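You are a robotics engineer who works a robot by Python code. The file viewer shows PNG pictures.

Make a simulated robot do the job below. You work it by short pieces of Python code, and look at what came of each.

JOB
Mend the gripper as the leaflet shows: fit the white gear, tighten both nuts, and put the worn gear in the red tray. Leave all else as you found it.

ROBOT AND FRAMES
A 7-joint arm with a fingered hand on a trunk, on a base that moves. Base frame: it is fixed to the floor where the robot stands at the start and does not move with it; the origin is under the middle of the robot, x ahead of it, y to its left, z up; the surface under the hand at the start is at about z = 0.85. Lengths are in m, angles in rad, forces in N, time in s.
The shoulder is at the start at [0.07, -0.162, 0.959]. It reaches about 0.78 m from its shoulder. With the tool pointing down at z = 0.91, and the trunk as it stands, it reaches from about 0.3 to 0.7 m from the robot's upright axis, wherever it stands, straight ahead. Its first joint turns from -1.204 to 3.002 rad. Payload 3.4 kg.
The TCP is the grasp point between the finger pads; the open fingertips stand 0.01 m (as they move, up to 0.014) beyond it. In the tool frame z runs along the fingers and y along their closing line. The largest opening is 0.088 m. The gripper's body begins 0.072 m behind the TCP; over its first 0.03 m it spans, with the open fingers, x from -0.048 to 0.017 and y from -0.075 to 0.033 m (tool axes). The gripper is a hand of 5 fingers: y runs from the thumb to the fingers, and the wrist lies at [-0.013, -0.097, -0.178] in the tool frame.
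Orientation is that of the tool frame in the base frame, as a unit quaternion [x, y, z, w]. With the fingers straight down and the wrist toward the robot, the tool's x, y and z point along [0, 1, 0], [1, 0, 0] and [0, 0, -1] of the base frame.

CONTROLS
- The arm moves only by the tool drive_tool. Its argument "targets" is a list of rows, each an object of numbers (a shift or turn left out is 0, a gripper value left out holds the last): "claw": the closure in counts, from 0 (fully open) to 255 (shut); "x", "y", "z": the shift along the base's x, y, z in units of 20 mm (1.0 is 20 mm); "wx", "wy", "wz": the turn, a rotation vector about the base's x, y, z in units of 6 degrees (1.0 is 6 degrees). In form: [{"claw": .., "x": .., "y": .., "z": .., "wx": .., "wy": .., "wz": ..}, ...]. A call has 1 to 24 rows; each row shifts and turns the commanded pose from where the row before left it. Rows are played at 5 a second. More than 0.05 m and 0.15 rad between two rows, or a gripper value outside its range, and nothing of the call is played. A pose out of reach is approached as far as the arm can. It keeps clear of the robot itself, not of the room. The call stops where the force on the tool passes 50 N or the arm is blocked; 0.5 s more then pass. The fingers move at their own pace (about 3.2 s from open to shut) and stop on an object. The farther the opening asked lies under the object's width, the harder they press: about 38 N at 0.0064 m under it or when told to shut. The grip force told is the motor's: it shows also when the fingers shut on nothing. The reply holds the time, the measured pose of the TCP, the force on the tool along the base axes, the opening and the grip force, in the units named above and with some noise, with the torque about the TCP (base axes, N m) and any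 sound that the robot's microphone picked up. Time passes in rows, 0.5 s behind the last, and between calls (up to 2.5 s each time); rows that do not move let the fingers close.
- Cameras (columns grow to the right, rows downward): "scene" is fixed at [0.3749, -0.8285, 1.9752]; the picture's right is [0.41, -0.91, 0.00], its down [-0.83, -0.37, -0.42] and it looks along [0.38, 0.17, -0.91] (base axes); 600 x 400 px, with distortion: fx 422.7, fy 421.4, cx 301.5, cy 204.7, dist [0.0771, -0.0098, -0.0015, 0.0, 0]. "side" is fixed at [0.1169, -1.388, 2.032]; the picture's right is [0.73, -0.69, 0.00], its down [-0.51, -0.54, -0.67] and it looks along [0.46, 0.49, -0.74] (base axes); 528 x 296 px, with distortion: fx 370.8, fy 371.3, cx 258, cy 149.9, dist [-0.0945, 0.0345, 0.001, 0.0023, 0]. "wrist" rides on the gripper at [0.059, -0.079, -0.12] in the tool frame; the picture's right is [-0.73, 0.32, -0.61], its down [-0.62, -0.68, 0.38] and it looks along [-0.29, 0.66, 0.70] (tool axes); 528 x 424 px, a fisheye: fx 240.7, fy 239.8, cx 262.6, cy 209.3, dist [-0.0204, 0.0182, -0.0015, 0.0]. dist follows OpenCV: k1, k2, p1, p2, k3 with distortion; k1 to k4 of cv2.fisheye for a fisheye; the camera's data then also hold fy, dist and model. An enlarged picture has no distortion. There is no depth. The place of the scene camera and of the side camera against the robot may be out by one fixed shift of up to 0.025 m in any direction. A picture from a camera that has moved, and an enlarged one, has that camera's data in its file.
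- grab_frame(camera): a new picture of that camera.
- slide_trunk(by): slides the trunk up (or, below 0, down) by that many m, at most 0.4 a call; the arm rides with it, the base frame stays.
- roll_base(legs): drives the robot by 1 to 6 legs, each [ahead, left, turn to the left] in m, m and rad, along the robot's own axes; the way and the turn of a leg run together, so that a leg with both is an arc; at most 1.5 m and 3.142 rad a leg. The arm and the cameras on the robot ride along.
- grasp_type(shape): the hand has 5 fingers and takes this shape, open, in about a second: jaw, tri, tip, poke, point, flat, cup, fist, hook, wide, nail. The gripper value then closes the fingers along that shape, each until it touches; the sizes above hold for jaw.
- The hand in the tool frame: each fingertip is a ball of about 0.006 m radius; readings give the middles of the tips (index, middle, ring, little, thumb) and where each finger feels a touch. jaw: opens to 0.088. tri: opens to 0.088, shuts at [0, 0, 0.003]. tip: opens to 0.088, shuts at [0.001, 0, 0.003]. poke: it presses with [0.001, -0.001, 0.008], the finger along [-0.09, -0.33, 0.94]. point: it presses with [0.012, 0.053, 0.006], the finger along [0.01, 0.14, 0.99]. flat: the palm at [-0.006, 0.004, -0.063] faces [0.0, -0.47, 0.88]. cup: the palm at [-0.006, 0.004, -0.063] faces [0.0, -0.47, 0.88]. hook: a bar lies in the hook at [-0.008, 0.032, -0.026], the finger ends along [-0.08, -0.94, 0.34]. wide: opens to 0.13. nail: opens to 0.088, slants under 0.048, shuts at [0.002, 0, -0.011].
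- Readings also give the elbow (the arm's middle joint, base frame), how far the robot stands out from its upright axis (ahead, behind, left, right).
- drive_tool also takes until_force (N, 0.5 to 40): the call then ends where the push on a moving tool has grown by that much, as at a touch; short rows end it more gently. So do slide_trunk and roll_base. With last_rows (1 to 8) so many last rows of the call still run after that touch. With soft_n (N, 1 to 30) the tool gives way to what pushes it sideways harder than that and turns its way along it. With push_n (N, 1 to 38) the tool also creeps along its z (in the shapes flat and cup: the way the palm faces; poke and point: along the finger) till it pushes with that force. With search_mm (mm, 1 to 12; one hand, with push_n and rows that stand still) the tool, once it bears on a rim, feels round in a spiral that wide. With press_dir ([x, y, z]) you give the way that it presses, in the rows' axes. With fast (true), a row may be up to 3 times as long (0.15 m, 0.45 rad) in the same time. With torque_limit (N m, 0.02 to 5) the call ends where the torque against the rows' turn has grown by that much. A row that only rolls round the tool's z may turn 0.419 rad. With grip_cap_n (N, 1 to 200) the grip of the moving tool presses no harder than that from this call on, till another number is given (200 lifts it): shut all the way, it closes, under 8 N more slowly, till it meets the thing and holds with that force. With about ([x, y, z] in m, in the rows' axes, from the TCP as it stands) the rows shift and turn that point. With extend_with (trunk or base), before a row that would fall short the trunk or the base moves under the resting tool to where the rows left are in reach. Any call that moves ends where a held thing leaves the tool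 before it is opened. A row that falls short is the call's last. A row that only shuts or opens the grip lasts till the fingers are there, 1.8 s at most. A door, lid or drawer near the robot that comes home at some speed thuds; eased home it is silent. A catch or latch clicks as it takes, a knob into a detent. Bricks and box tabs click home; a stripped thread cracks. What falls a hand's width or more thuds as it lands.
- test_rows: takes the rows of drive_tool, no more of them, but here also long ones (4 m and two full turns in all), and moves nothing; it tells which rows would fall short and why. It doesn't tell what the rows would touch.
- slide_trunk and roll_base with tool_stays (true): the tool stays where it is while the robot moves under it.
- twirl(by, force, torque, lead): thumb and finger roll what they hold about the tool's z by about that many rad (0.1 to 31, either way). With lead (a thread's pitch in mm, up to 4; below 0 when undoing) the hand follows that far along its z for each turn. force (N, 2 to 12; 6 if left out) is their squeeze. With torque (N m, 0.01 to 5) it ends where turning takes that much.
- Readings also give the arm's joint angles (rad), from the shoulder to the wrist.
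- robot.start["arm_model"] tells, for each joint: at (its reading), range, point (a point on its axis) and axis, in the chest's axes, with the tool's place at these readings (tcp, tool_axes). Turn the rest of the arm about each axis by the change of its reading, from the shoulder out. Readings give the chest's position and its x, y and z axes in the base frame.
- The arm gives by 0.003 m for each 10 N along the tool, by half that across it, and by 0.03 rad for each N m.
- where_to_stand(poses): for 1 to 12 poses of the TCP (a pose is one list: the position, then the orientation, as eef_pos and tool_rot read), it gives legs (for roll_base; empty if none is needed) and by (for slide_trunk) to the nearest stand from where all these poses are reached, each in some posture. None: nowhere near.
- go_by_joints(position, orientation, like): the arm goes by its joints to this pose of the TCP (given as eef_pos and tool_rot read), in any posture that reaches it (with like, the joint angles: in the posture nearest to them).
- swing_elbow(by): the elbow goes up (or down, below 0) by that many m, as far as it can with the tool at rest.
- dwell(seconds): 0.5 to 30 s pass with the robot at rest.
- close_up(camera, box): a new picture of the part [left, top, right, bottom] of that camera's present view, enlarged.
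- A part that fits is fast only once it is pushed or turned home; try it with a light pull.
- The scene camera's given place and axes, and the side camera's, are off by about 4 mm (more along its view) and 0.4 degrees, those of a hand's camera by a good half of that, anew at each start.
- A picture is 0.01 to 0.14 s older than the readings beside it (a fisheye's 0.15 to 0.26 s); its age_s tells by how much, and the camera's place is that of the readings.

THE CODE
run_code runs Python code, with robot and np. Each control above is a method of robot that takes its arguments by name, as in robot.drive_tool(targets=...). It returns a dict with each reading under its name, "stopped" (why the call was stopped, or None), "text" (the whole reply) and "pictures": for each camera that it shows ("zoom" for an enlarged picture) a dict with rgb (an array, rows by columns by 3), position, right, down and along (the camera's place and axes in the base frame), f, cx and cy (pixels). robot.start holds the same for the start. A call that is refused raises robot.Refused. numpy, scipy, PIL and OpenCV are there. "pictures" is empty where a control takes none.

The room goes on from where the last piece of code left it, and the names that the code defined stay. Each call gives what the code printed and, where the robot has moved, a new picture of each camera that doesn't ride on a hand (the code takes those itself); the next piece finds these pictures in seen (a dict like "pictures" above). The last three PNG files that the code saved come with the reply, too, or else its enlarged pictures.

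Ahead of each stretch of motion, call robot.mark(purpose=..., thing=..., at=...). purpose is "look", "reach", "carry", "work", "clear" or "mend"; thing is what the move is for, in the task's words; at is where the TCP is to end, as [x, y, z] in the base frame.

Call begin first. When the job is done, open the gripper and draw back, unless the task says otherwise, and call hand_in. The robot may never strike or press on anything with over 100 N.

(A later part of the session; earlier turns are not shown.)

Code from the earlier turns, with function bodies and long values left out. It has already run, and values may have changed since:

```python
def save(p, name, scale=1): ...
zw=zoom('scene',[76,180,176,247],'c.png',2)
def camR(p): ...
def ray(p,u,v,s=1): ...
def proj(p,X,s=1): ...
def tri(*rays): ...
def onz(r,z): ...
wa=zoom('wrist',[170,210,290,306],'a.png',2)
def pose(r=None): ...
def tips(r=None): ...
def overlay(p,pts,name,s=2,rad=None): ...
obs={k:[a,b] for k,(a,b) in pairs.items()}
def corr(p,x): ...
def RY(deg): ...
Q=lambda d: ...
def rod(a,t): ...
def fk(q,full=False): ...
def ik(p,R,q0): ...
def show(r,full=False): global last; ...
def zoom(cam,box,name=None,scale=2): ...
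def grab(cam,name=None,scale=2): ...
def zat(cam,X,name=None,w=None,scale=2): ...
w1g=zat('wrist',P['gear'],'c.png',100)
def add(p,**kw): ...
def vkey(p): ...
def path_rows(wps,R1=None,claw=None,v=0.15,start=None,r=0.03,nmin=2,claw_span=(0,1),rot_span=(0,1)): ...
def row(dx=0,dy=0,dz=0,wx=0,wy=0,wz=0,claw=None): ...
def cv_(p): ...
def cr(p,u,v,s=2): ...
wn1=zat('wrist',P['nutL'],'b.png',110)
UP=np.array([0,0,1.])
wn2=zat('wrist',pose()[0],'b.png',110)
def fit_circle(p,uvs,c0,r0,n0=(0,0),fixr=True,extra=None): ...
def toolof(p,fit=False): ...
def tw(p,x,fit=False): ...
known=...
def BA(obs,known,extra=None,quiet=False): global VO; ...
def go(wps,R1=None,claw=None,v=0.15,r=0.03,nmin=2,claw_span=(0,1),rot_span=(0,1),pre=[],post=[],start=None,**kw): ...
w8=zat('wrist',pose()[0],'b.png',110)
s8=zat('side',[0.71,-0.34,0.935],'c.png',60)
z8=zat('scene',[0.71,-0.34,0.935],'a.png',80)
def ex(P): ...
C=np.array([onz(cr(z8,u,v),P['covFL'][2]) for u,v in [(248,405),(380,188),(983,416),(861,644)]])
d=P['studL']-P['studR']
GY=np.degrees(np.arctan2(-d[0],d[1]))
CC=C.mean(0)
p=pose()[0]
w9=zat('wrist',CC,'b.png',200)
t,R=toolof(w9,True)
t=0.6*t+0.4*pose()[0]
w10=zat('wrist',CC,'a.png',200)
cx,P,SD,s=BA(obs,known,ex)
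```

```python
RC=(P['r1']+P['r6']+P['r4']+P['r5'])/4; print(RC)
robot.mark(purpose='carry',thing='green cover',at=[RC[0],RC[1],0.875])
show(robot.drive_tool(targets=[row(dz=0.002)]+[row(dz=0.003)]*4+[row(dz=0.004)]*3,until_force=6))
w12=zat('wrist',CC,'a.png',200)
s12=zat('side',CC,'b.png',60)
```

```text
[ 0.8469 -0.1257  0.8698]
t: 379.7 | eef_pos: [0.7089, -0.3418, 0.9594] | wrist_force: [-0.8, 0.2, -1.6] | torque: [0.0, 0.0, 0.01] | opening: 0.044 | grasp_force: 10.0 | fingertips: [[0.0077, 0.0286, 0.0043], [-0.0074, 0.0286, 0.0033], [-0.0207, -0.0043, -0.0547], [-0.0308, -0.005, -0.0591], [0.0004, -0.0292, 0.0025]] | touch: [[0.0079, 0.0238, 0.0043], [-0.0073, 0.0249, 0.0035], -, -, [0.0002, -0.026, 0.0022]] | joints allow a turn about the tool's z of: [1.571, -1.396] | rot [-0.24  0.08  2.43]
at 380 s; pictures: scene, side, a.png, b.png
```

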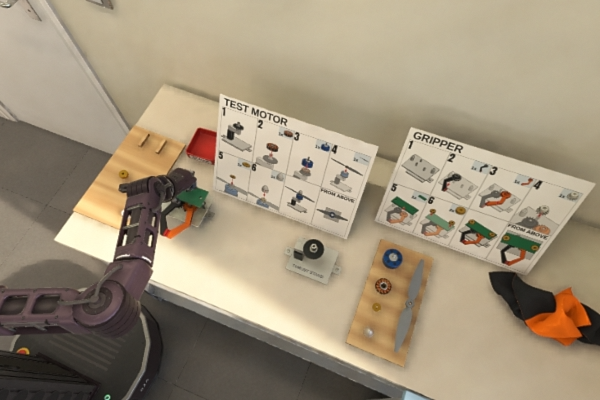

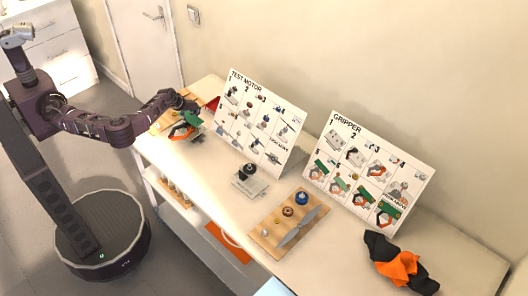

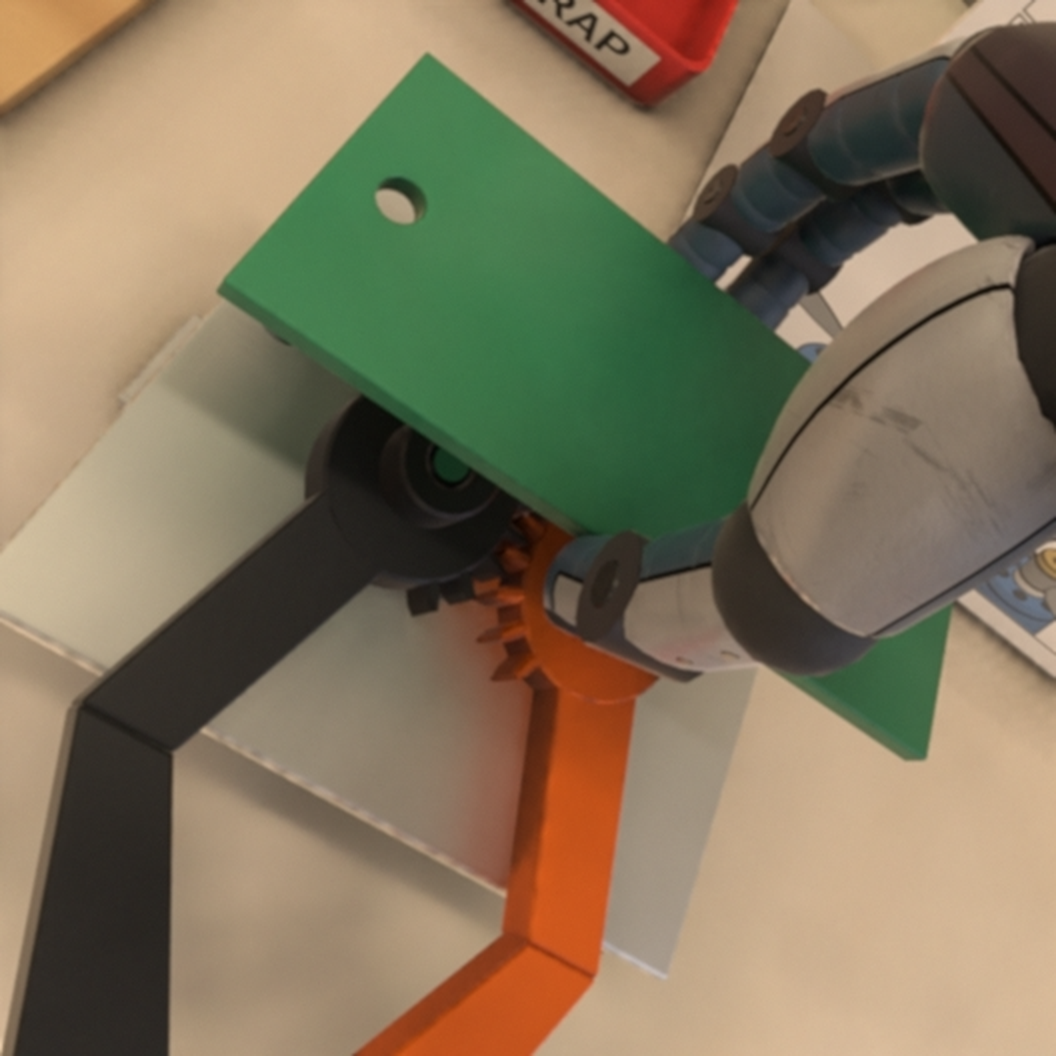

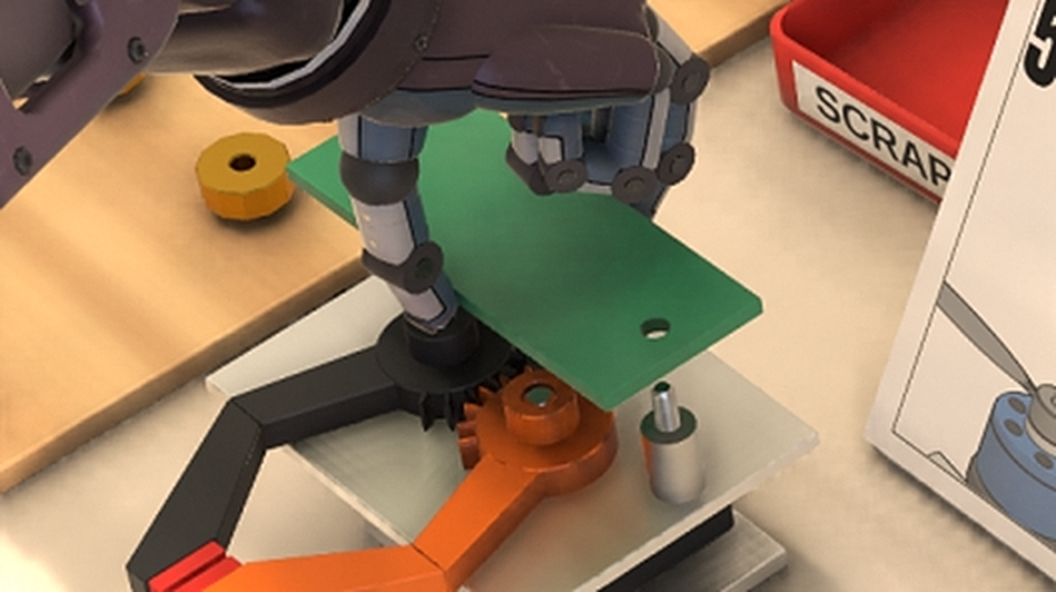

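```python
go([[0.74,-0.24,0.972],[RC[0]+0.0005,RC[1],0.94],[RC[0]+0.0005,RC[1],0.883]],RY(2.0),v=0.10,r=0.04)
show(robot.drive_tool(targets=[row(dz=-0.002)]*2+[row(dz=-0.001)]*9,until_force=2.5))
w13=zat('wrist',pose()[0],'a.png',200)
s13=zat('side',[0.715,-0.335,0.925],'b.png',50)
z13=zat('scene',[0.712,-0.338,0.925],'c.png',62)
```

```text
t: 383.4 | eef_pos: [0.8488, -0.1257, 0.8838] | wrist_force: [0.8, -0.6, -0.6] | torque: [0.01, 0.01, 0.03] | opening: 0.0436 | grasp_force: 10.1 | fingertips: [[0.0075, 0.0282, 0.0046], [-0.0064, 0.0274, 0.0031], [-0.0207, -0.0043, -0.0547], [-0.0308, -0.005, -0.0591], [0.0011, -0.0296, 0.0029]] | touch: [[0.0072, 0.024, 0.0046], [-0.0066, 0.0246, 0.0029], -, -, [0.0004, -0.0271, 0.0024]] | joints allow a turn about the tool's z of: [1.222, -1.047] | rot [ 0.08 -0.08  1.94]
t: 386.1 | eef_pos: [0.849, -0.1246, 0.8735] | wrist_force: [-0.6, 0.3, 1.2] | torque: [-0.02, 0.04, 0.0] | opening: 0.0435 | grasp_force: 9.5 | fingertips: [[0.0064, 0.0278, 0.0033], [-0.0064, 0.0274, 0.0031], [-0.0207, -0.0043, -0.0547], [-0.0308, -0.005, -0.0591], [0.0011, -0.0296, 0.0029]] | touch: [[0.0067, 0.0239, 0.0028], [-0.0067, 0.024, 0.0028], -, -, [0.0008, -0.0255, 0.0036]] | joints allow a turn about the tool's z of: [1.222, -0.349] | stopped in row 11: the force on the tool changed by as much as was asked; the commanded pose now lies on the row's line, as far along as the tool got | rot [ 0.08 -0.08  1.94]
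at 386 s; pictures: scene, side, a.png, b.png, c.png
```

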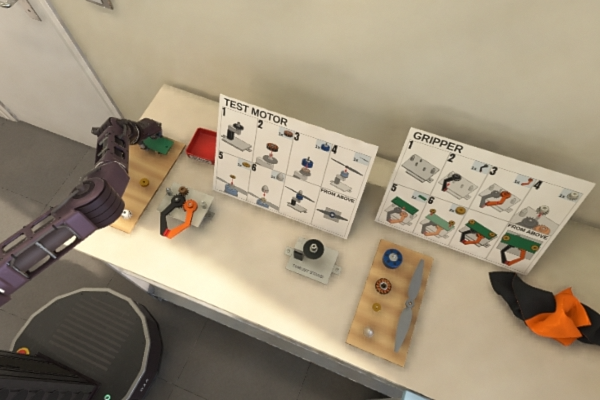

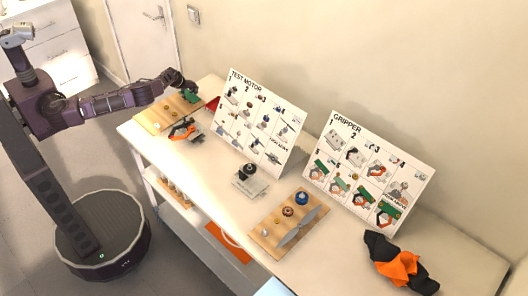

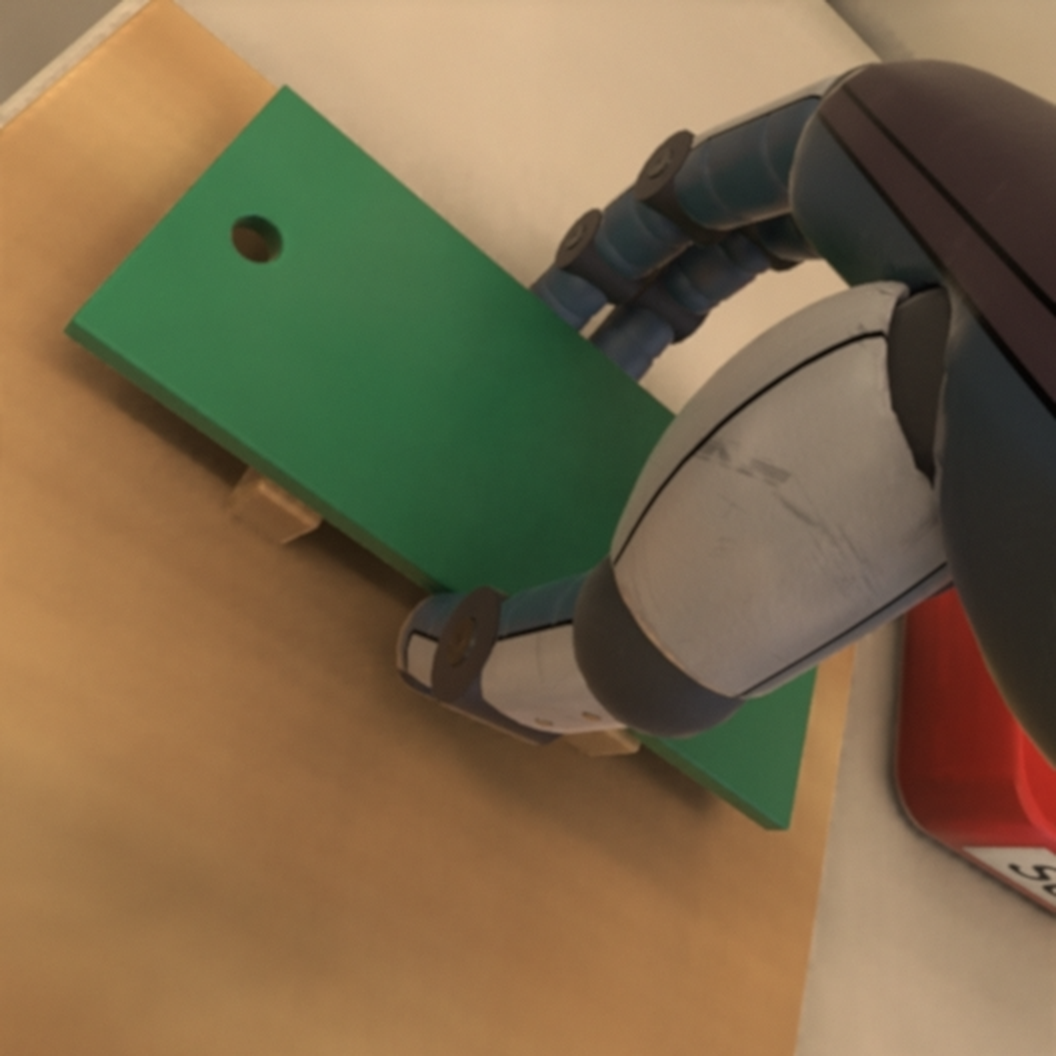

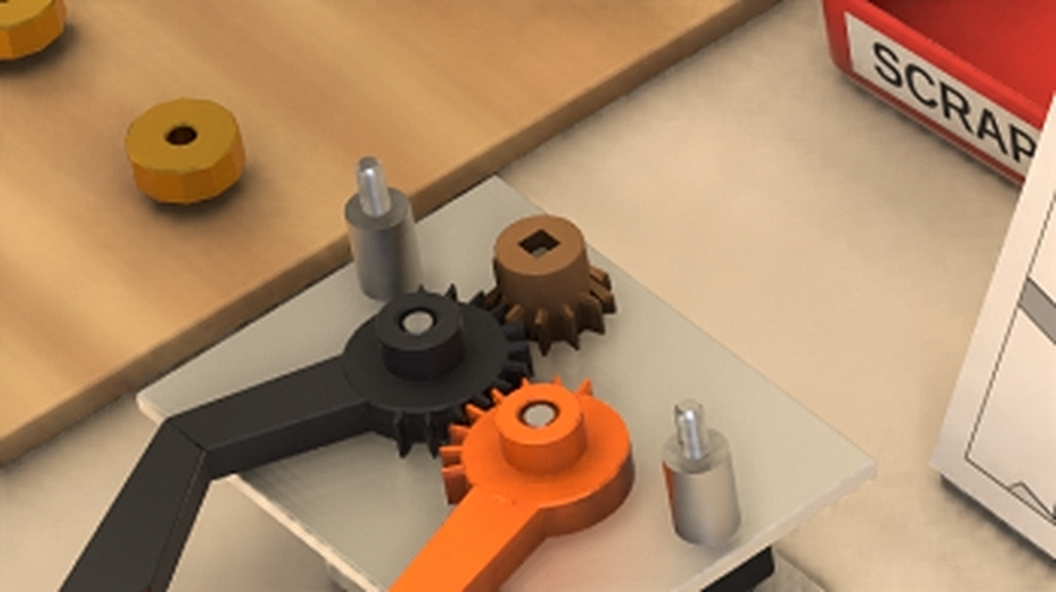

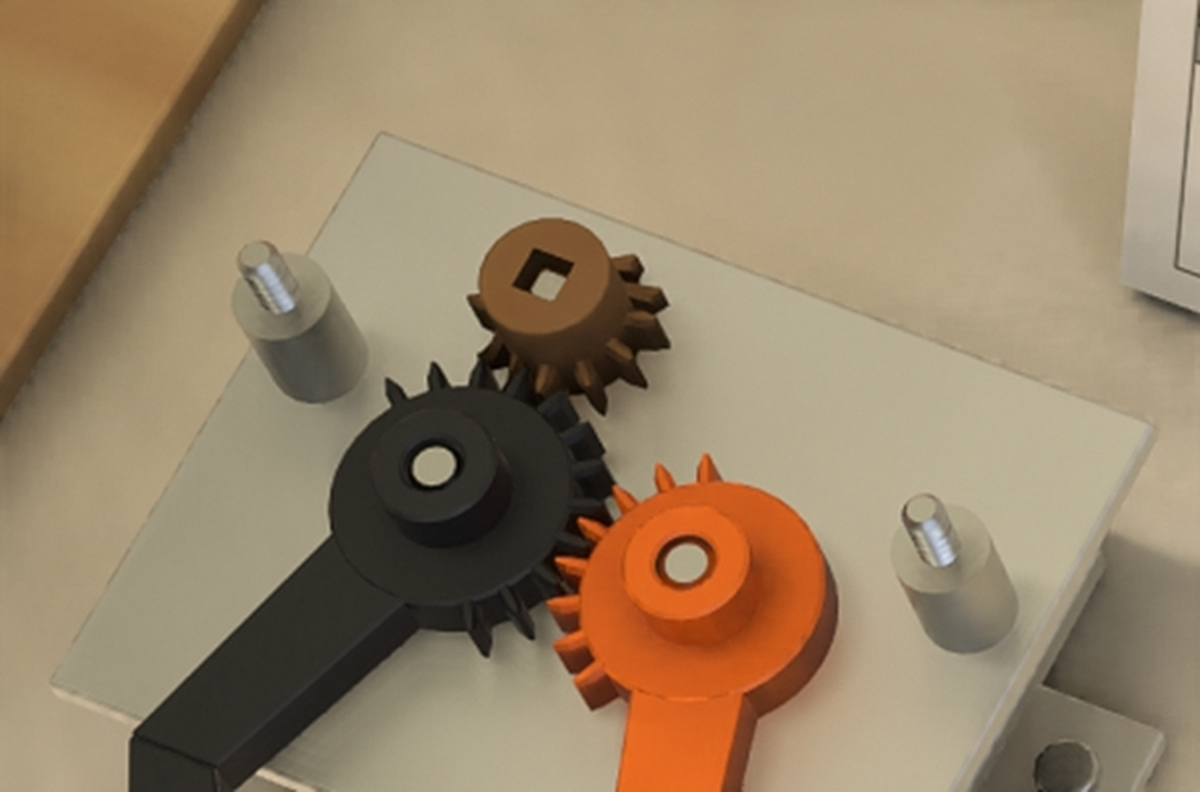

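```python
add(z13,studL=(257,255,2),studR=(921,508,2),plBR=(1155,423,2),plFL=(51,685,2),plBL=(380,130,2),worn=(543,276,2),pinB=(434,466,2),pinO=(685,563,2))
add(s13,studL=(368,163,2),studR=(688,405,2),plBR=(876,464,2),plFL=(137,396,2),plBL=(496,175,2),worn=(539,243,2),pinB=(418,322,2),pinO=(539,416,2),nut2=(181,134,2))
cx,P,SD,s=BA(obs,known,ex)
for k in ['studL','studR','worn','pinB','pinO','plBL','plBR','nut2','gear']: print(k,P[k],SD[k])
def sqfit(p,uv,z):
    sq=np.array([onz(cr(p,u,v),z) for u,v in uv]); c=sq.mean(0)
    a=np.angle(np.sum(((sq-c)[:,0]+1j*(sq-c)[:,1])**4))/4
    return c,(np.degrees(a)+45+45)%90-45,np.linalg.norm(sq-c,axis=1)*2**.5
print(sqfit(z13,[(534,248),(574,262),(553,303),(511,287)],0.9295))
print(sqfit(s13,[(541,228),(560,243),(537,259),(518,243)],0.9295))
print('white',sqfit(w1g,[(653,341),(679,350),(661,387),(635,378)],P['gear'][2]),sqfit(wa,[(508,472),(534,489),(520,517),(493,499)],P['gear'][2]),sqfit(zw,[(574,367),(598,376),(584,401),(560,391)],P['gear'][2]))
W=onz(cr(z13,543,276),0.9295); print(W)
print('hub r',np.linalg.norm(onz(cr(z13,479,285),0.9295)-W),'black hub r',np.linalg.norm(onz(cr(z13,370,466),0.928)-onz(cr(z13,498,466),0.928))/2)
print('post r',np.linalg.norm(onz(cr(z13,232,300),0.93)-onz(cr(z13,331,293),0.93))/2)
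for yaw in range(-90,91,15):
    d=np.array([np.cos(np.radians(yaw)),np.sin(np.radians(yaw))]); out=[]
    for c,r_ in ((P['pinB'],0.009),(P['pinO'],0.009),(P['studL'],0.007)):
        out.append(min(np.linalg.norm(W[:2]+sg_*d*q-c[:2])-r_-0.007 for sg_ in(-1,1) for q in (0.015,0.019,0.023)))
    print(yaw,np.array(out))
```

```text
outlier known wrist (610, 300) [-2.5134  0.7456]
outlier known wrist (739, 204) [0.2892 4.3261]
studL [ 0.7067 -0.2881  0.9433] [0.0004 0.0003 0.0005]
studR [ 0.7106 -0.3941  0.9435] [0.0004 0.0004 0.0005]
worn [ 0.7248 -0.3208  0.9307] [0.0007 0.0009 0.0015]
pinB [ 0.6928 -0.3215  0.9291] [0.0007 0.0009 0.0014]
pinO [ 0.6944 -0.3614  0.9286] [0.0007 0.0009 0.0014]
plBL [ 0.7429 -0.2759  0.9094] [0.0008 0.001  0.0015]
plBR [ 0.7474 -0.4034  0.9092] [0.0005 0.0005 0.0006]
nut2 [ 0.7199 -0.18    0.8738] [0.0006 0.0005 0.0008]
gear [ 0.6137 -0.1891  0.8787] [0.0005 0.0004 0.0007]
(array([ 0.7252, -0.32  ,  0.9295]), np.float64(3.2202732209414435), array([0.0066, 0.0066, 0.0069, 0.0067]))
(array([ 0.7254, -0.3198,  0.9295]), np.float64(2.652745038323239), array([0.0067, 0.0063, 0.0069, 0.0063]))
white (array([ 0.614 , -0.1893,  0.8787]), np.float64(2.5990371730615465), array([0.0066, 0.0066, 0.0066, 0.0065])) (array([ 0.6133, -0.1895,  0.8787]), np.float64(1.183753467112048), array([0.0061, 0.0064, 0.0062, 0.0065])) (array([ 0.6138, -0.1887,  0.8787]), np.float64(3.5191043995162303), array([0.0068, 0.0066, 0.0069, 0.0065]))
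[ 0.7251 -0.3201  0.9295]
hub r 0.009113627223321463 black hub r 0.009084591442158108
post r 0.007030061528606718
-90 [0.019  0.0197 0.0064]
-75 [0.0165 0.0253 0.0018]
-60 [ 0.0126  0.0313 -0.0001]
-45 [0.0078 0.0355 0.0019]
-30 [0.0018 0.0359 0.0066]
-15 [-0.0036  0.0319  0.0123]
0 [-0.0066  0.026   0.018 ]
15 [-0.0049  0.0204  0.0221]
30 [-0.      0.0157  0.0258]
45 [0.0059 0.0129 0.022 ]
60 [0.0113 0.0127 0.0179]
75 [0.0153 0.0153 0.0122]
90 [0.019  0.0197 0.0064]
at 386 s; pictures: none, as the robot has not moved
```

```python
print('teeth top',tri(cr(z13,707,455),cr(s13,587,379)),tri(cr(z13,137,732),cr(s13,172,418)))
def trows(wps,yaws,start=None):
    p,R=start or pose(); rows=[]
    for w,y in zip(wps,yaws):
        d=np.array(w)-p; rv=(RY(y)*R.inv()).as_rotvec(degrees=True); rows.append(row(*d,*rv)); p=np.array(w);R=RY(y)
    return robot.test_rows(targets=rows)['text']
print(trows([[0.848,-0.125,0.96],[0.725,-0.32,0.97],[0.725,-0.32,0.928],[0.725,-0.32,0.97],[0.897,-0.275,0.94],[0.897,-0.275,0.87],[0.897,-0.275,0.96],[0.614,-0.189,0.95],[0.614,-0.189,0.877],[0.614,-0.189,0.97],[0.725,-0.32,0.97],[0.725,-0.32,0.928]],[2,57,57,57,-15,-15,-15,-33,-33,-33,57,57]))
robot.mark(purpose='clear',thing='green cover',at=[0.848,-0.125,0.91])
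show(robot.drive_tool(targets=[row(claw=70)]))
w14=zat('wrist',pose()[0],None,200)
robot.mark(purpose='reach',thing='worn gear',at=[W[0],W[1],0.928])
p=pose()[0]
go([[p[0],p[1],0.97],[W[0],W[1],0.99],[W[0],W[1],0.96]],RY(57),claw=150,claw_span=(0.3,1),v=0.12,r=0.04,rot_span=(0.15,0.92),post=[row()])
w15=zat('wrist',W,'a.png',130)
z15=zat('scene',RC,'b.png')
```

```text
teeth top (array([ 0.7128, -0.3518,  0.9203]), [0.00011334202695559571, 0.00011334202695550672]) (array([ 0.6431, -0.3001,  0.919 ]), [0.0003776188375836069, 0.0003776188375834488])
every row is in reach
fingertips at the last pose, as now bent (base frame): [[0.733, -0.293, 0.925], [0.744, -0.301, 0.925], [0.739, -0.335, 0.983], [0.747, -0.341, 0.987], [0.707, -0.345, 0.925]]
t: 387.4 | eef_pos: [0.8493, -0.1254, 0.8729] | wrist_force: [0.1, -0.5, 0.3] | mean force: [-0.02, 0.1, 0.24] | torque: [0.02, -0.01, 0.01] | opening: 0.0653 | grasp_force: 0.1 | fingertips: [[0.007, 0.0378, 0.003], [-0.0068, 0.0383, 0.0026], [-0.0202, -0.0062, -0.0476], [-0.0302, -0.0075, -0.0527], [0.0005, -0.0387, 0.003]] | joints allow a turn about the tool's z of: [1.222, -0.349] | rot [ 0.08 -0.24  1.94]
t: 390.7 | eef_pos: [0.7249, -0.3191, 0.9602] | wrist_force: [0.3, -0.5, 1.1] | torque: [0.04, 0.03, -0.03] | opening: 0.0364 | grasp_force: 0.1 | fingertips: [[0.0071, 0.0234, 0.0028], [-0.0076, 0.0237, 0.0033], [-0.0208, -0.0062, -0.0462], [-0.0302, -0.007, -0.0523], [0.0005, -0.0255, 0.0028]] | joints allow a turn about the tool's z of: [2.443, -0.524] | rot [-0.25 -0.08 57.01]
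at 391 s; pictures: scene, side, a.png, b.png
```

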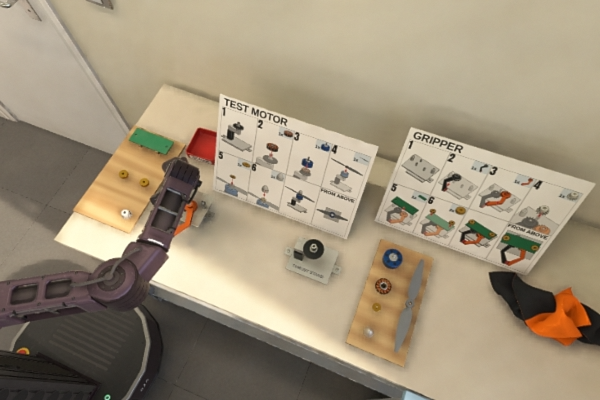

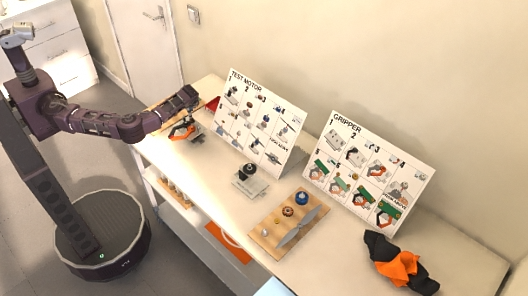

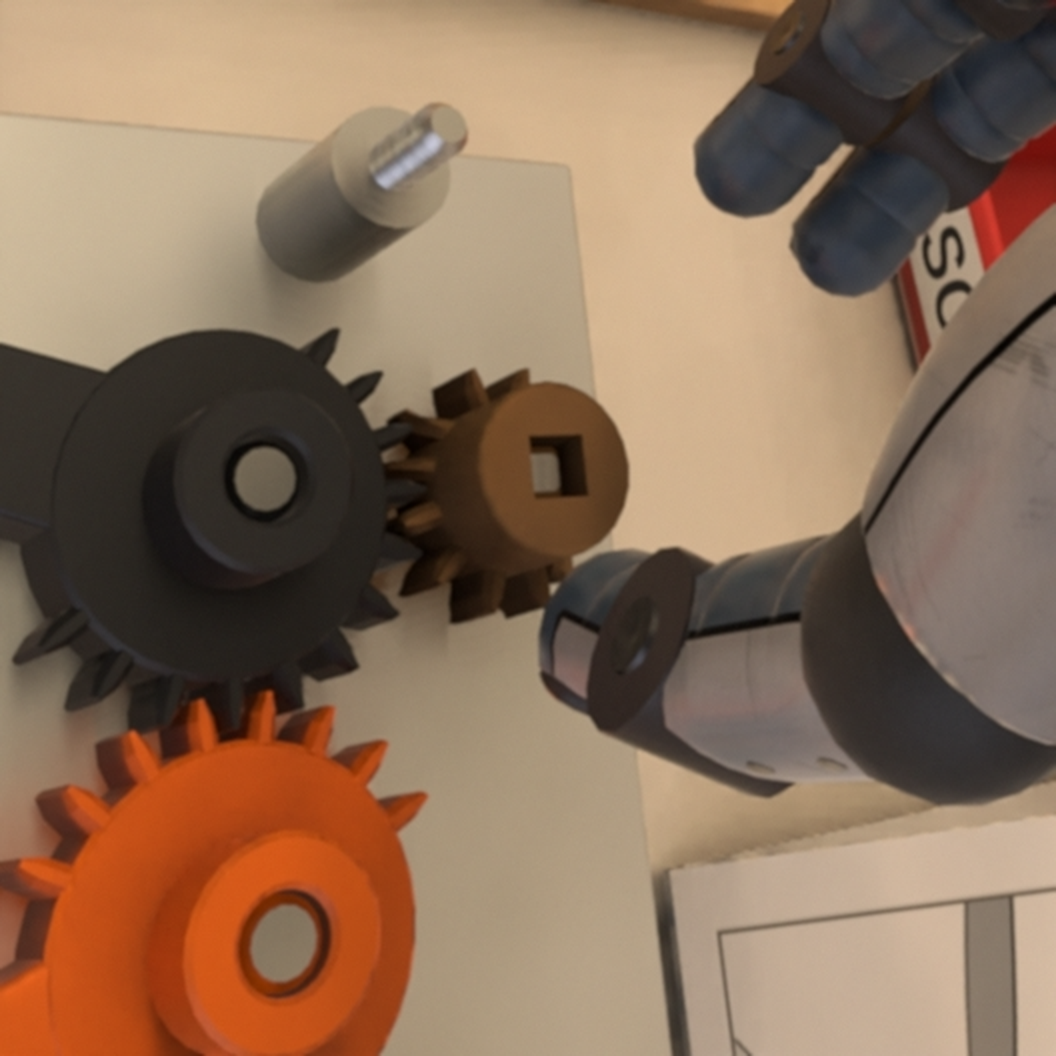

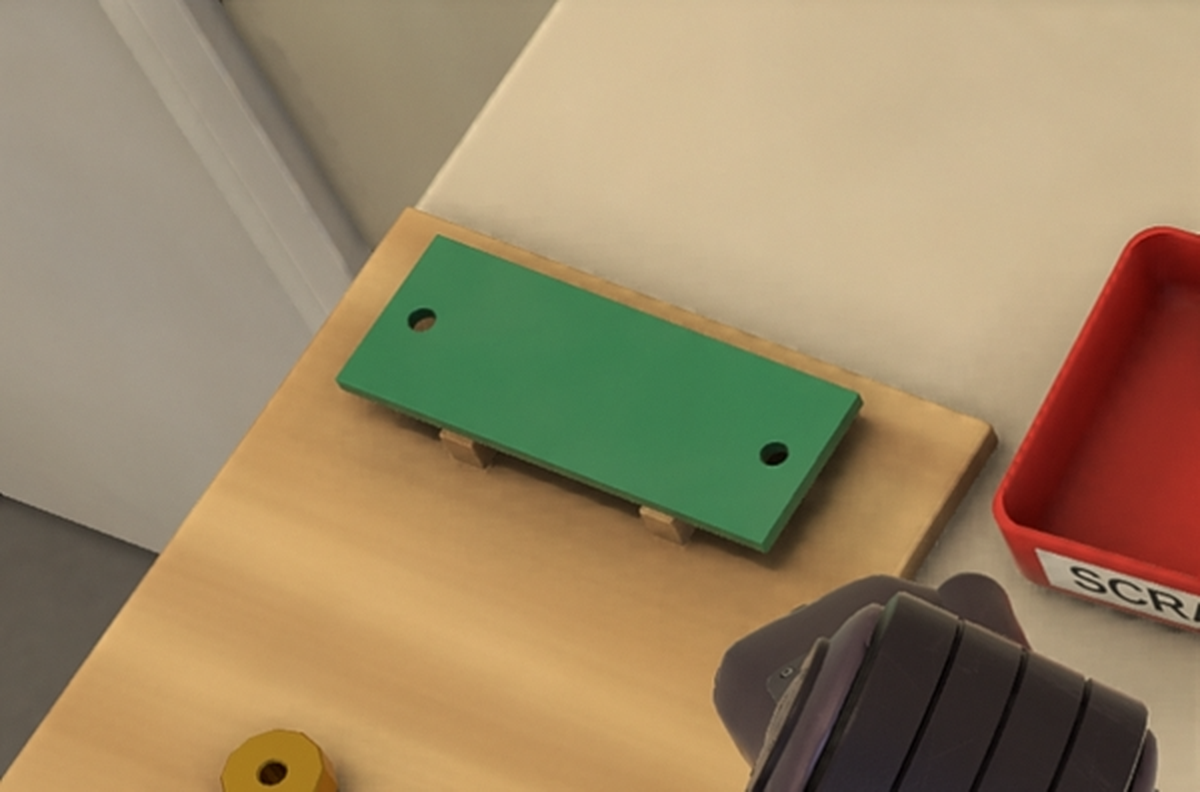

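```python
add(w15,studL=(448,126,2),plBL=(570,165,2),worn=(558,466,2),pinB=(265,479,2),pinO=(283,944,2))
cx,P,SD,s=BA(obs,known,ex)
for k in ['studL','studR','worn','pinB','pinO','plBL']: print(k,P[k],SD[k])
print(sqfit(w15,[(529,436),(582,435),(587,495),(533,497)],P['worn'][2]))
W=P['worn'].copy()
t,R=toolof(w15,True); print(t,pose()[0]); t=0.65*t+0.35*pose()[0]
go([[W[0]+0.0003,W[1]+0.0004,0.9295]],RY(57),claw=165,v=0.04,start=(t,R),post=[row()])
w16=zat('wrist',W,'a.png',130)
s16=zat('side',W,'b.png',50)
```

```text
outlier known wrist (610, 300) [-2.5143  0.6895]
outlier known wrist (739, 204) [0.2805 4.2733]
studL [ 0.7066 -0.288   0.9432] [0.0004 0.0003 0.0005]
studR [ 0.7105 -0.394   0.9434] [0.0004 0.0004 0.0005]
worn [ 0.7252 -0.3196  0.929 ] [0.0006 0.0005 0.0009]
pinB [ 0.6931 -0.3207  0.9281] [0.0005 0.0005 0.0009]
pinO [ 0.6947 -0.3607  0.9275] [0.0005 0.0005 0.0008]
plBL [ 0.7428 -0.2758  0.9092] [0.0007 0.0007 0.0011]
(array([ 0.7252, -0.3195,  0.929 ]), np.float64(0.7759196157730059), array([0.0064, 0.0066, 0.0065, 0.0066]))
[ 0.7253 -0.3189  0.9617] [ 0.7249 -0.3191  0.9602]
t: 392.0 | eef_pos: [0.7244, -0.3193, 0.928] | wrist_force: [-0.2, 0.1, 0.4] | torque: [0.01, -0.01, -0.04] | opening: 0.0315 | grasp_force: 0.2 | fingertips: [[0.0067, 0.0217, 0.0031], [-0.0075, 0.0214, 0.0034], [-0.0208, -0.0062, -0.0462], [-0.0304, -0.0073, -0.0528], [-0.0001, -0.0217, 0.0022]] | joints allow a turn about the tool's z of: [2.618, -0.524] | rot [-0.17  0.51 56.9 ]
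at 392 s; pictures: scene, side, a.png, b.png
```

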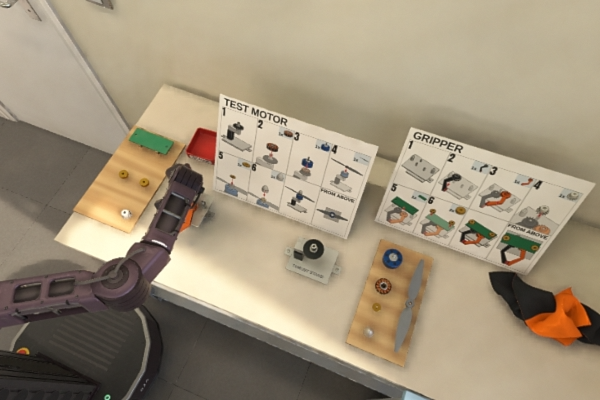

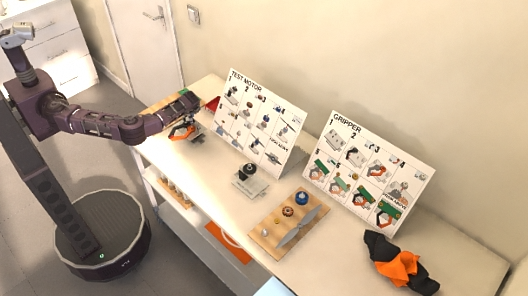

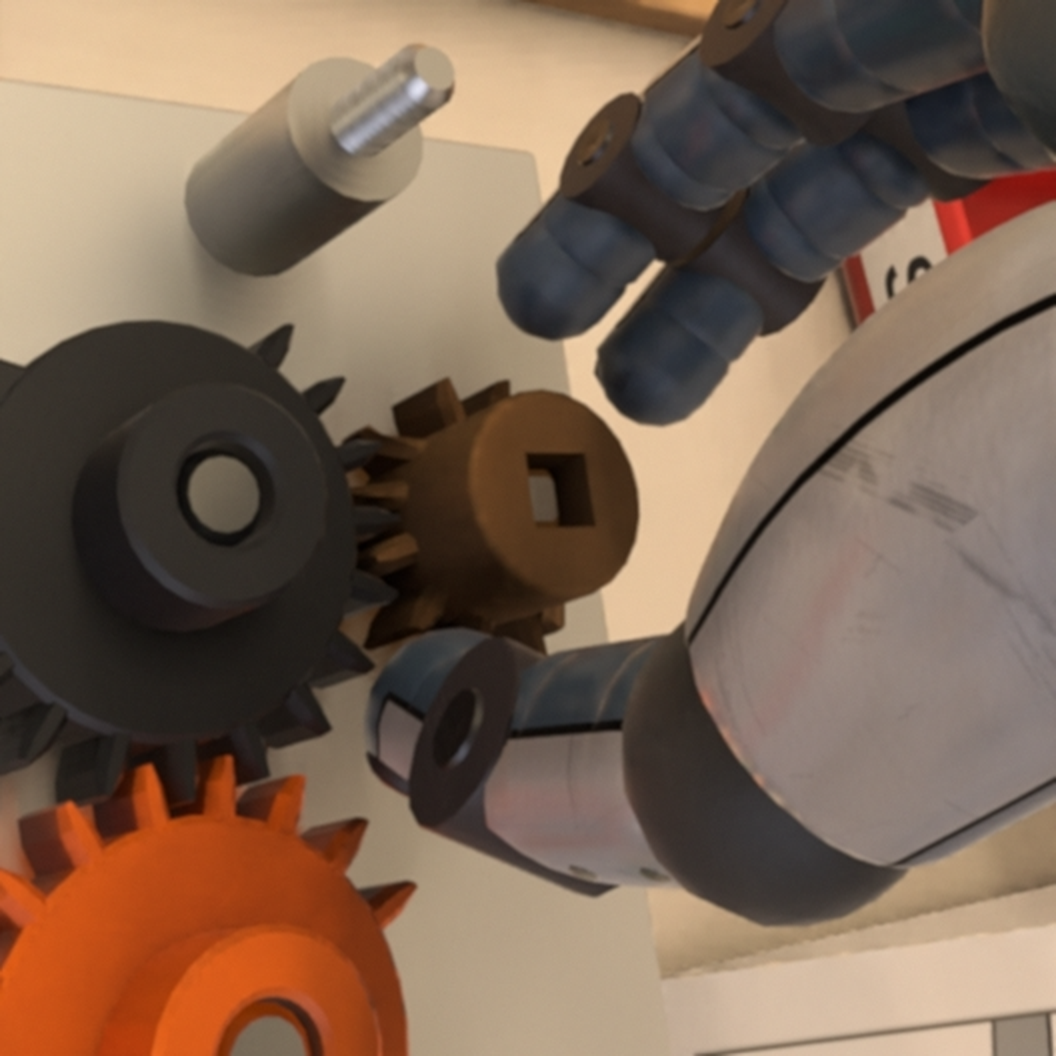

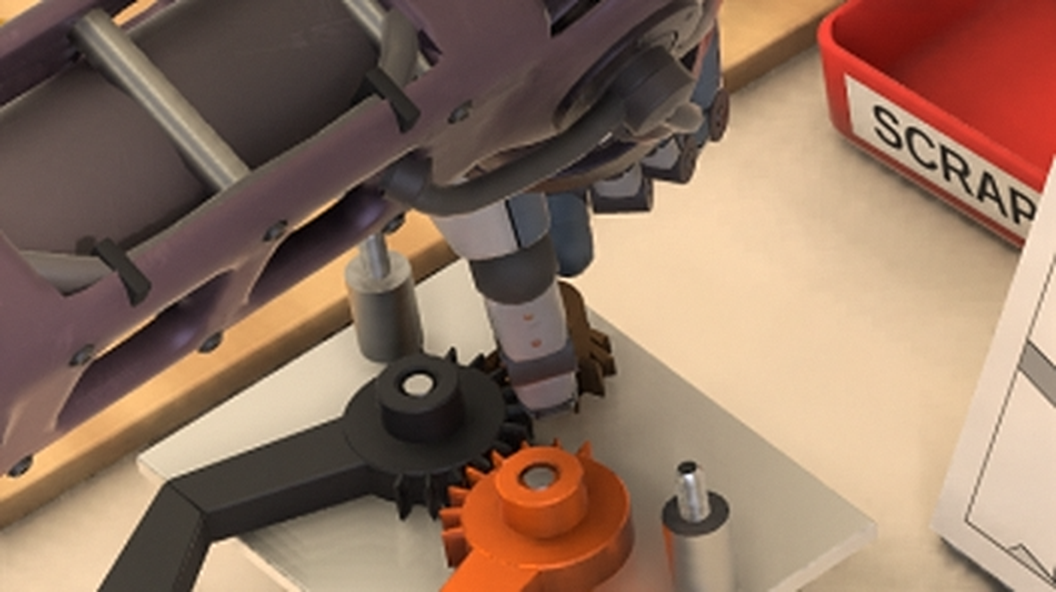

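```python
add(w16,studL=(434,67,2),plBL=(534,152,2),worn=(561,490,2),pinB=(223,495,2))
cx,P,SD,s=BA(obs,known,ex)
t,R=toolof(w16,True); print(t,P['worn'],R.inv().apply(P['worn']-t))
show(robot.drive_tool(targets=[row(claw=255)],grip_cap_n=10))
w17=zat('wrist',W,'a.png',130)
```

```text
outlier known wrist (610, 300) [-2.4922  0.727 ]
outlier known wrist (739, 204) [0.3063 4.3091]
[ 0.7251 -0.3204  0.9288] [ 0.7251 -0.32    0.9298] [ 0.0003  0.0003 -0.0011]
t: 393.9 | eef_pos: [0.7244, -0.3193, 0.9284] | wrist_force: [-0.2, 0.6, 1.7] | mean force: [0.0, 0.23, 0.4] | torque: [-0.03, -0.01, -0.01] | opening: 0.0123 | grasp_force: 7.1 | fingertips: [[0.0068, 0.0101, 0.0026], [-0.0076, 0.0115, 0.0027], [-0.0208, -0.0061, -0.0507], [-0.0296, -0.0068, -0.0564], [0.0, -0.0146, 0.0025]] | touch: [[0.0051, 0.0077, 0.0024], [-0.0077, 0.0083, 0.0061], -, -, [-0.0003, -0.0092, 0.0016]] | joints allow a turn about the tool's z of: [2.618, -0.524] | rot [-0.17  0.51 56.9 ]
at 394 s; pictures: scene, side, a.png
```

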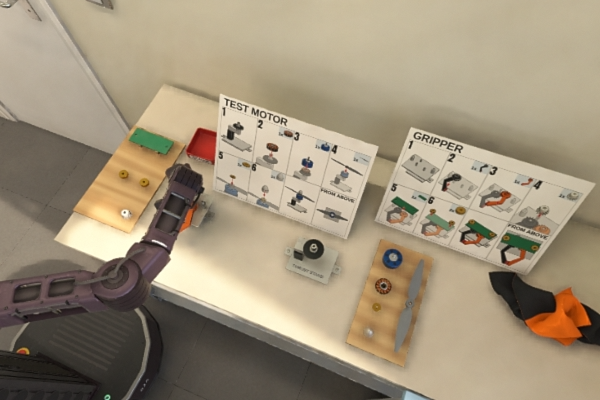

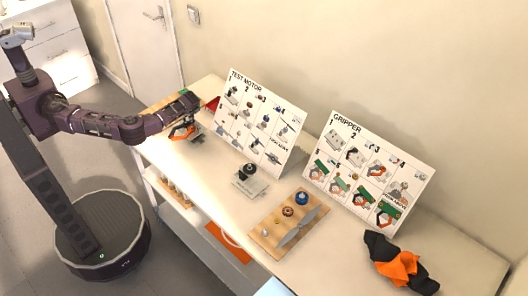

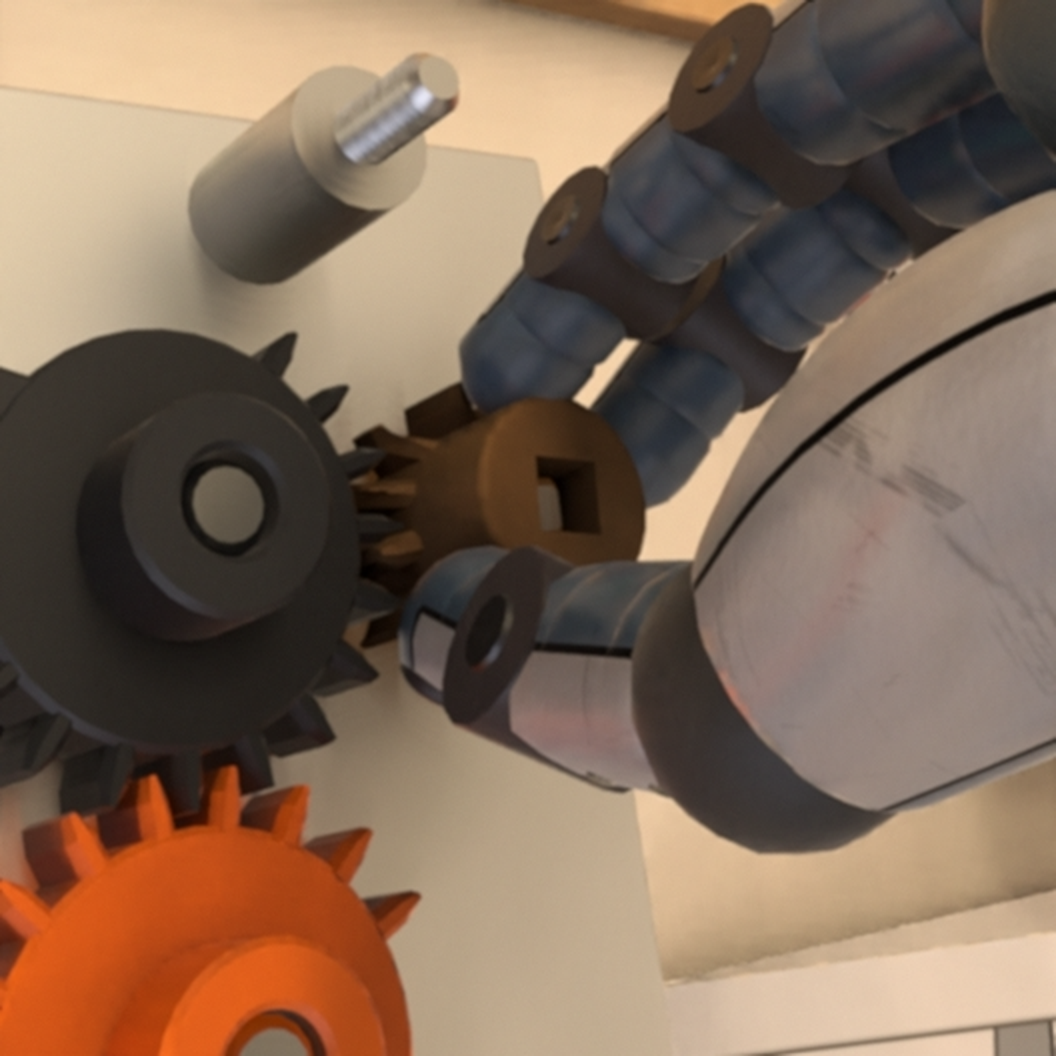

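```python
robot.mark(purpose='work',thing='worn gear',at=[W[0],W[1],0.96])
show(robot.drive_tool(targets=[row(dz=0.001),row(dz=0.002)]+[row(dz=0.003)]*5+[row(dz=0.004)]*4,until_force=10))
w18=zat('wrist',W+[0,0,0.008],'a.png',130)
s18=zat('side',W,'b.png',50)
```

```text
t: 396.6 | eef_pos: [0.7243, -0.3201, 0.9643] | wrist_force: [-0.2, -0.2, 0.5] | torque: [0.01, 0.0, 0.02] | opening: 0.0107 | grasp_force: 6.9 | fingertips: [[0.0074, 0.0112, 0.0035], [-0.0072, 0.011, 0.0048], [-0.021, -0.0042, -0.055], [-0.0313, -0.0056, -0.0593], [0.0, -0.0146, 0.0025]] | touch: [[0.0048, 0.0072, 0.0032], [-0.0064, 0.0086, 0.0036], -, -, [0.0001, -0.0083, 0.0027]] | joints allow a turn about the tool's z of: [2.443, -0.349] | rot [-0.17  0.51 56.9 ]
at 397 s; pictures: scene, side, a.png, b.png
```

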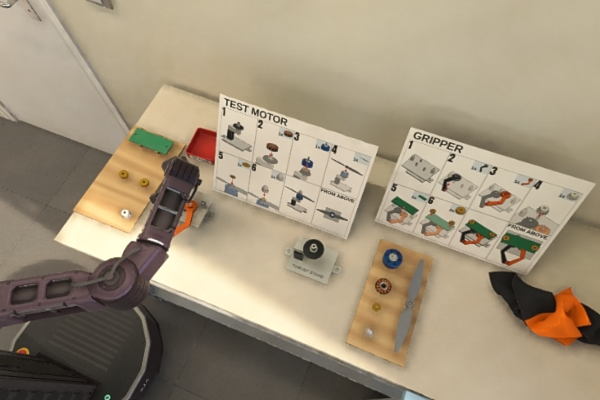

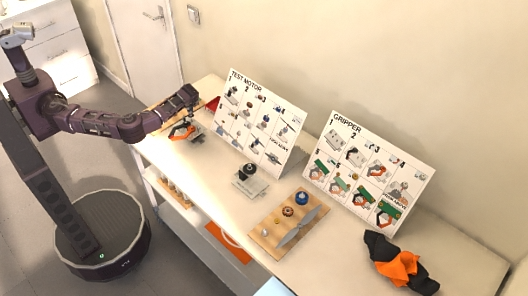

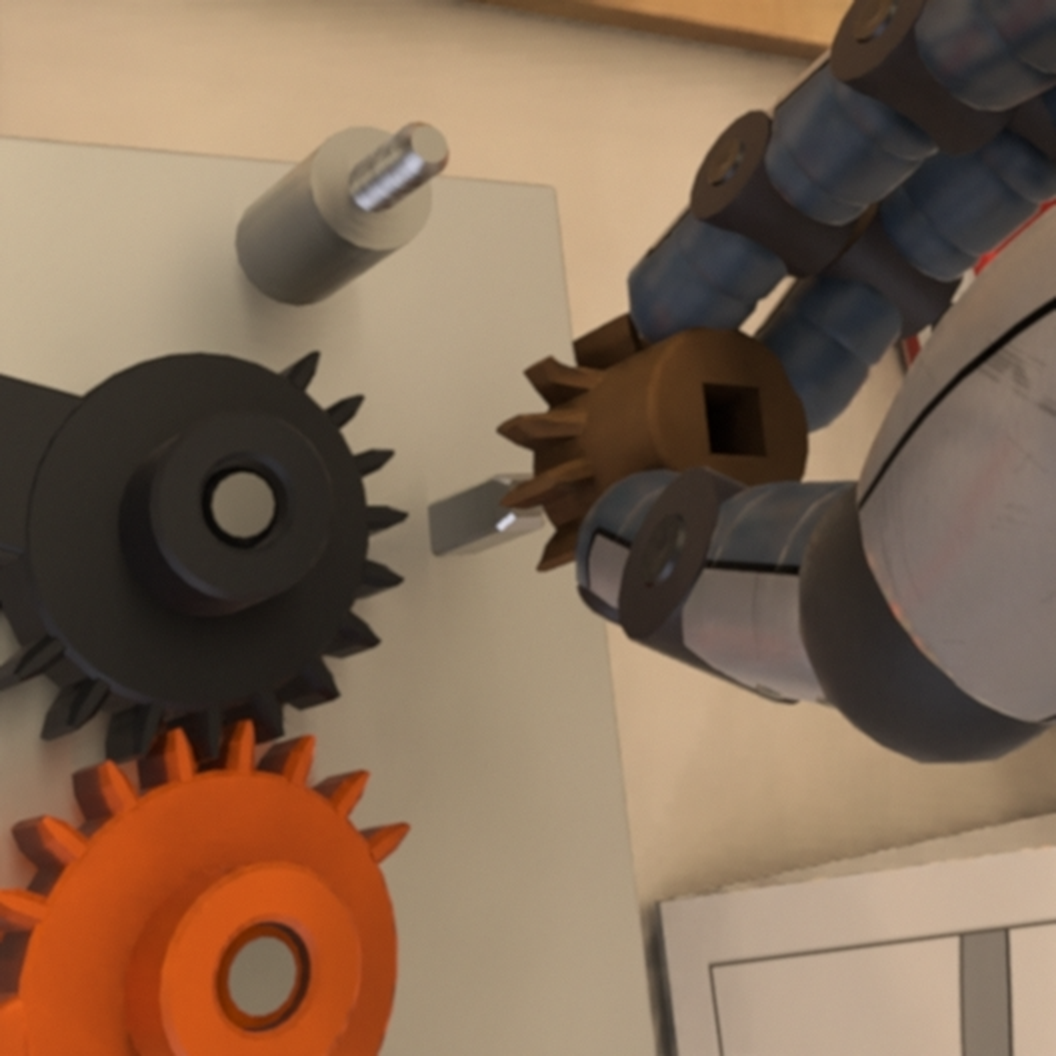

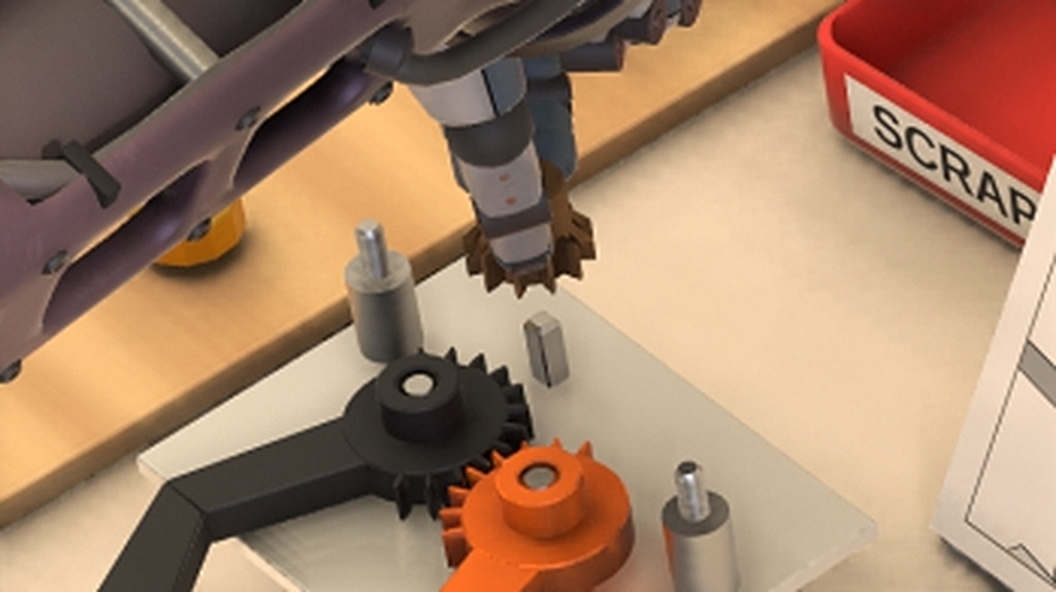

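```python
print(onz(cr(w9,670,117),0.849),onz(cr(w9,722,82),0.879),onz(cr(z15,995,505),0.879),onz(cr(z15,1150,229),0.879))
robot.mark(purpose='carry',thing='worn gear',at=[0.90,-0.276,0.871])
p=pose()[0]
go([[p[0]+0.004,p[1],0.982],[0.90,-0.276,0.965],[0.90,-0.276,0.882]],RY(-15),v=0.09,r=0.04,rot_span=(0.0,0.7))
w19=zat('wrist',pose()[0],'a.png',220)
z19=zat('scene',[0.712,-0.338,0.925],'b.png',62)
s19=zat('side',[0.715,-0.335,0.925],'c.png',50)
```

```text
[ 0.8694 -0.3334  0.849 ] [ 0.8692 -0.3356  0.879 ] [ 0.8582 -0.2385  0.879 ] [ 0.9486 -0.2321  0.879 ]
t: 401.9 | eef_pos: [0.9001, -0.2755, 0.8821] | wrist_force: [0.1, 0.8, 0.1] | torque: [0.0, -0.01, 0.02] | opening: 0.0112 | grasp_force: 7.3 | fingertips: [[0.0069, 0.0101, 0.0031], [-0.0077, 0.0107, 0.0036], [-0.021, -0.0042, -0.055], [-0.0313, -0.0056, -0.0593], [0.0, -0.0146, 0.0025]] | touch: [[0.0061, 0.0072, 0.003], [-0.0063, 0.0082, 0.0042], -, -, [-0.0001, -0.0098, 0.0013]] | joints allow a turn about the tool's z of: [0.524, -0.349] | rot [  0.16   0.   -14.7 ]
at 402 s; pictures: scene, side, a.png, b.png, c.png
```

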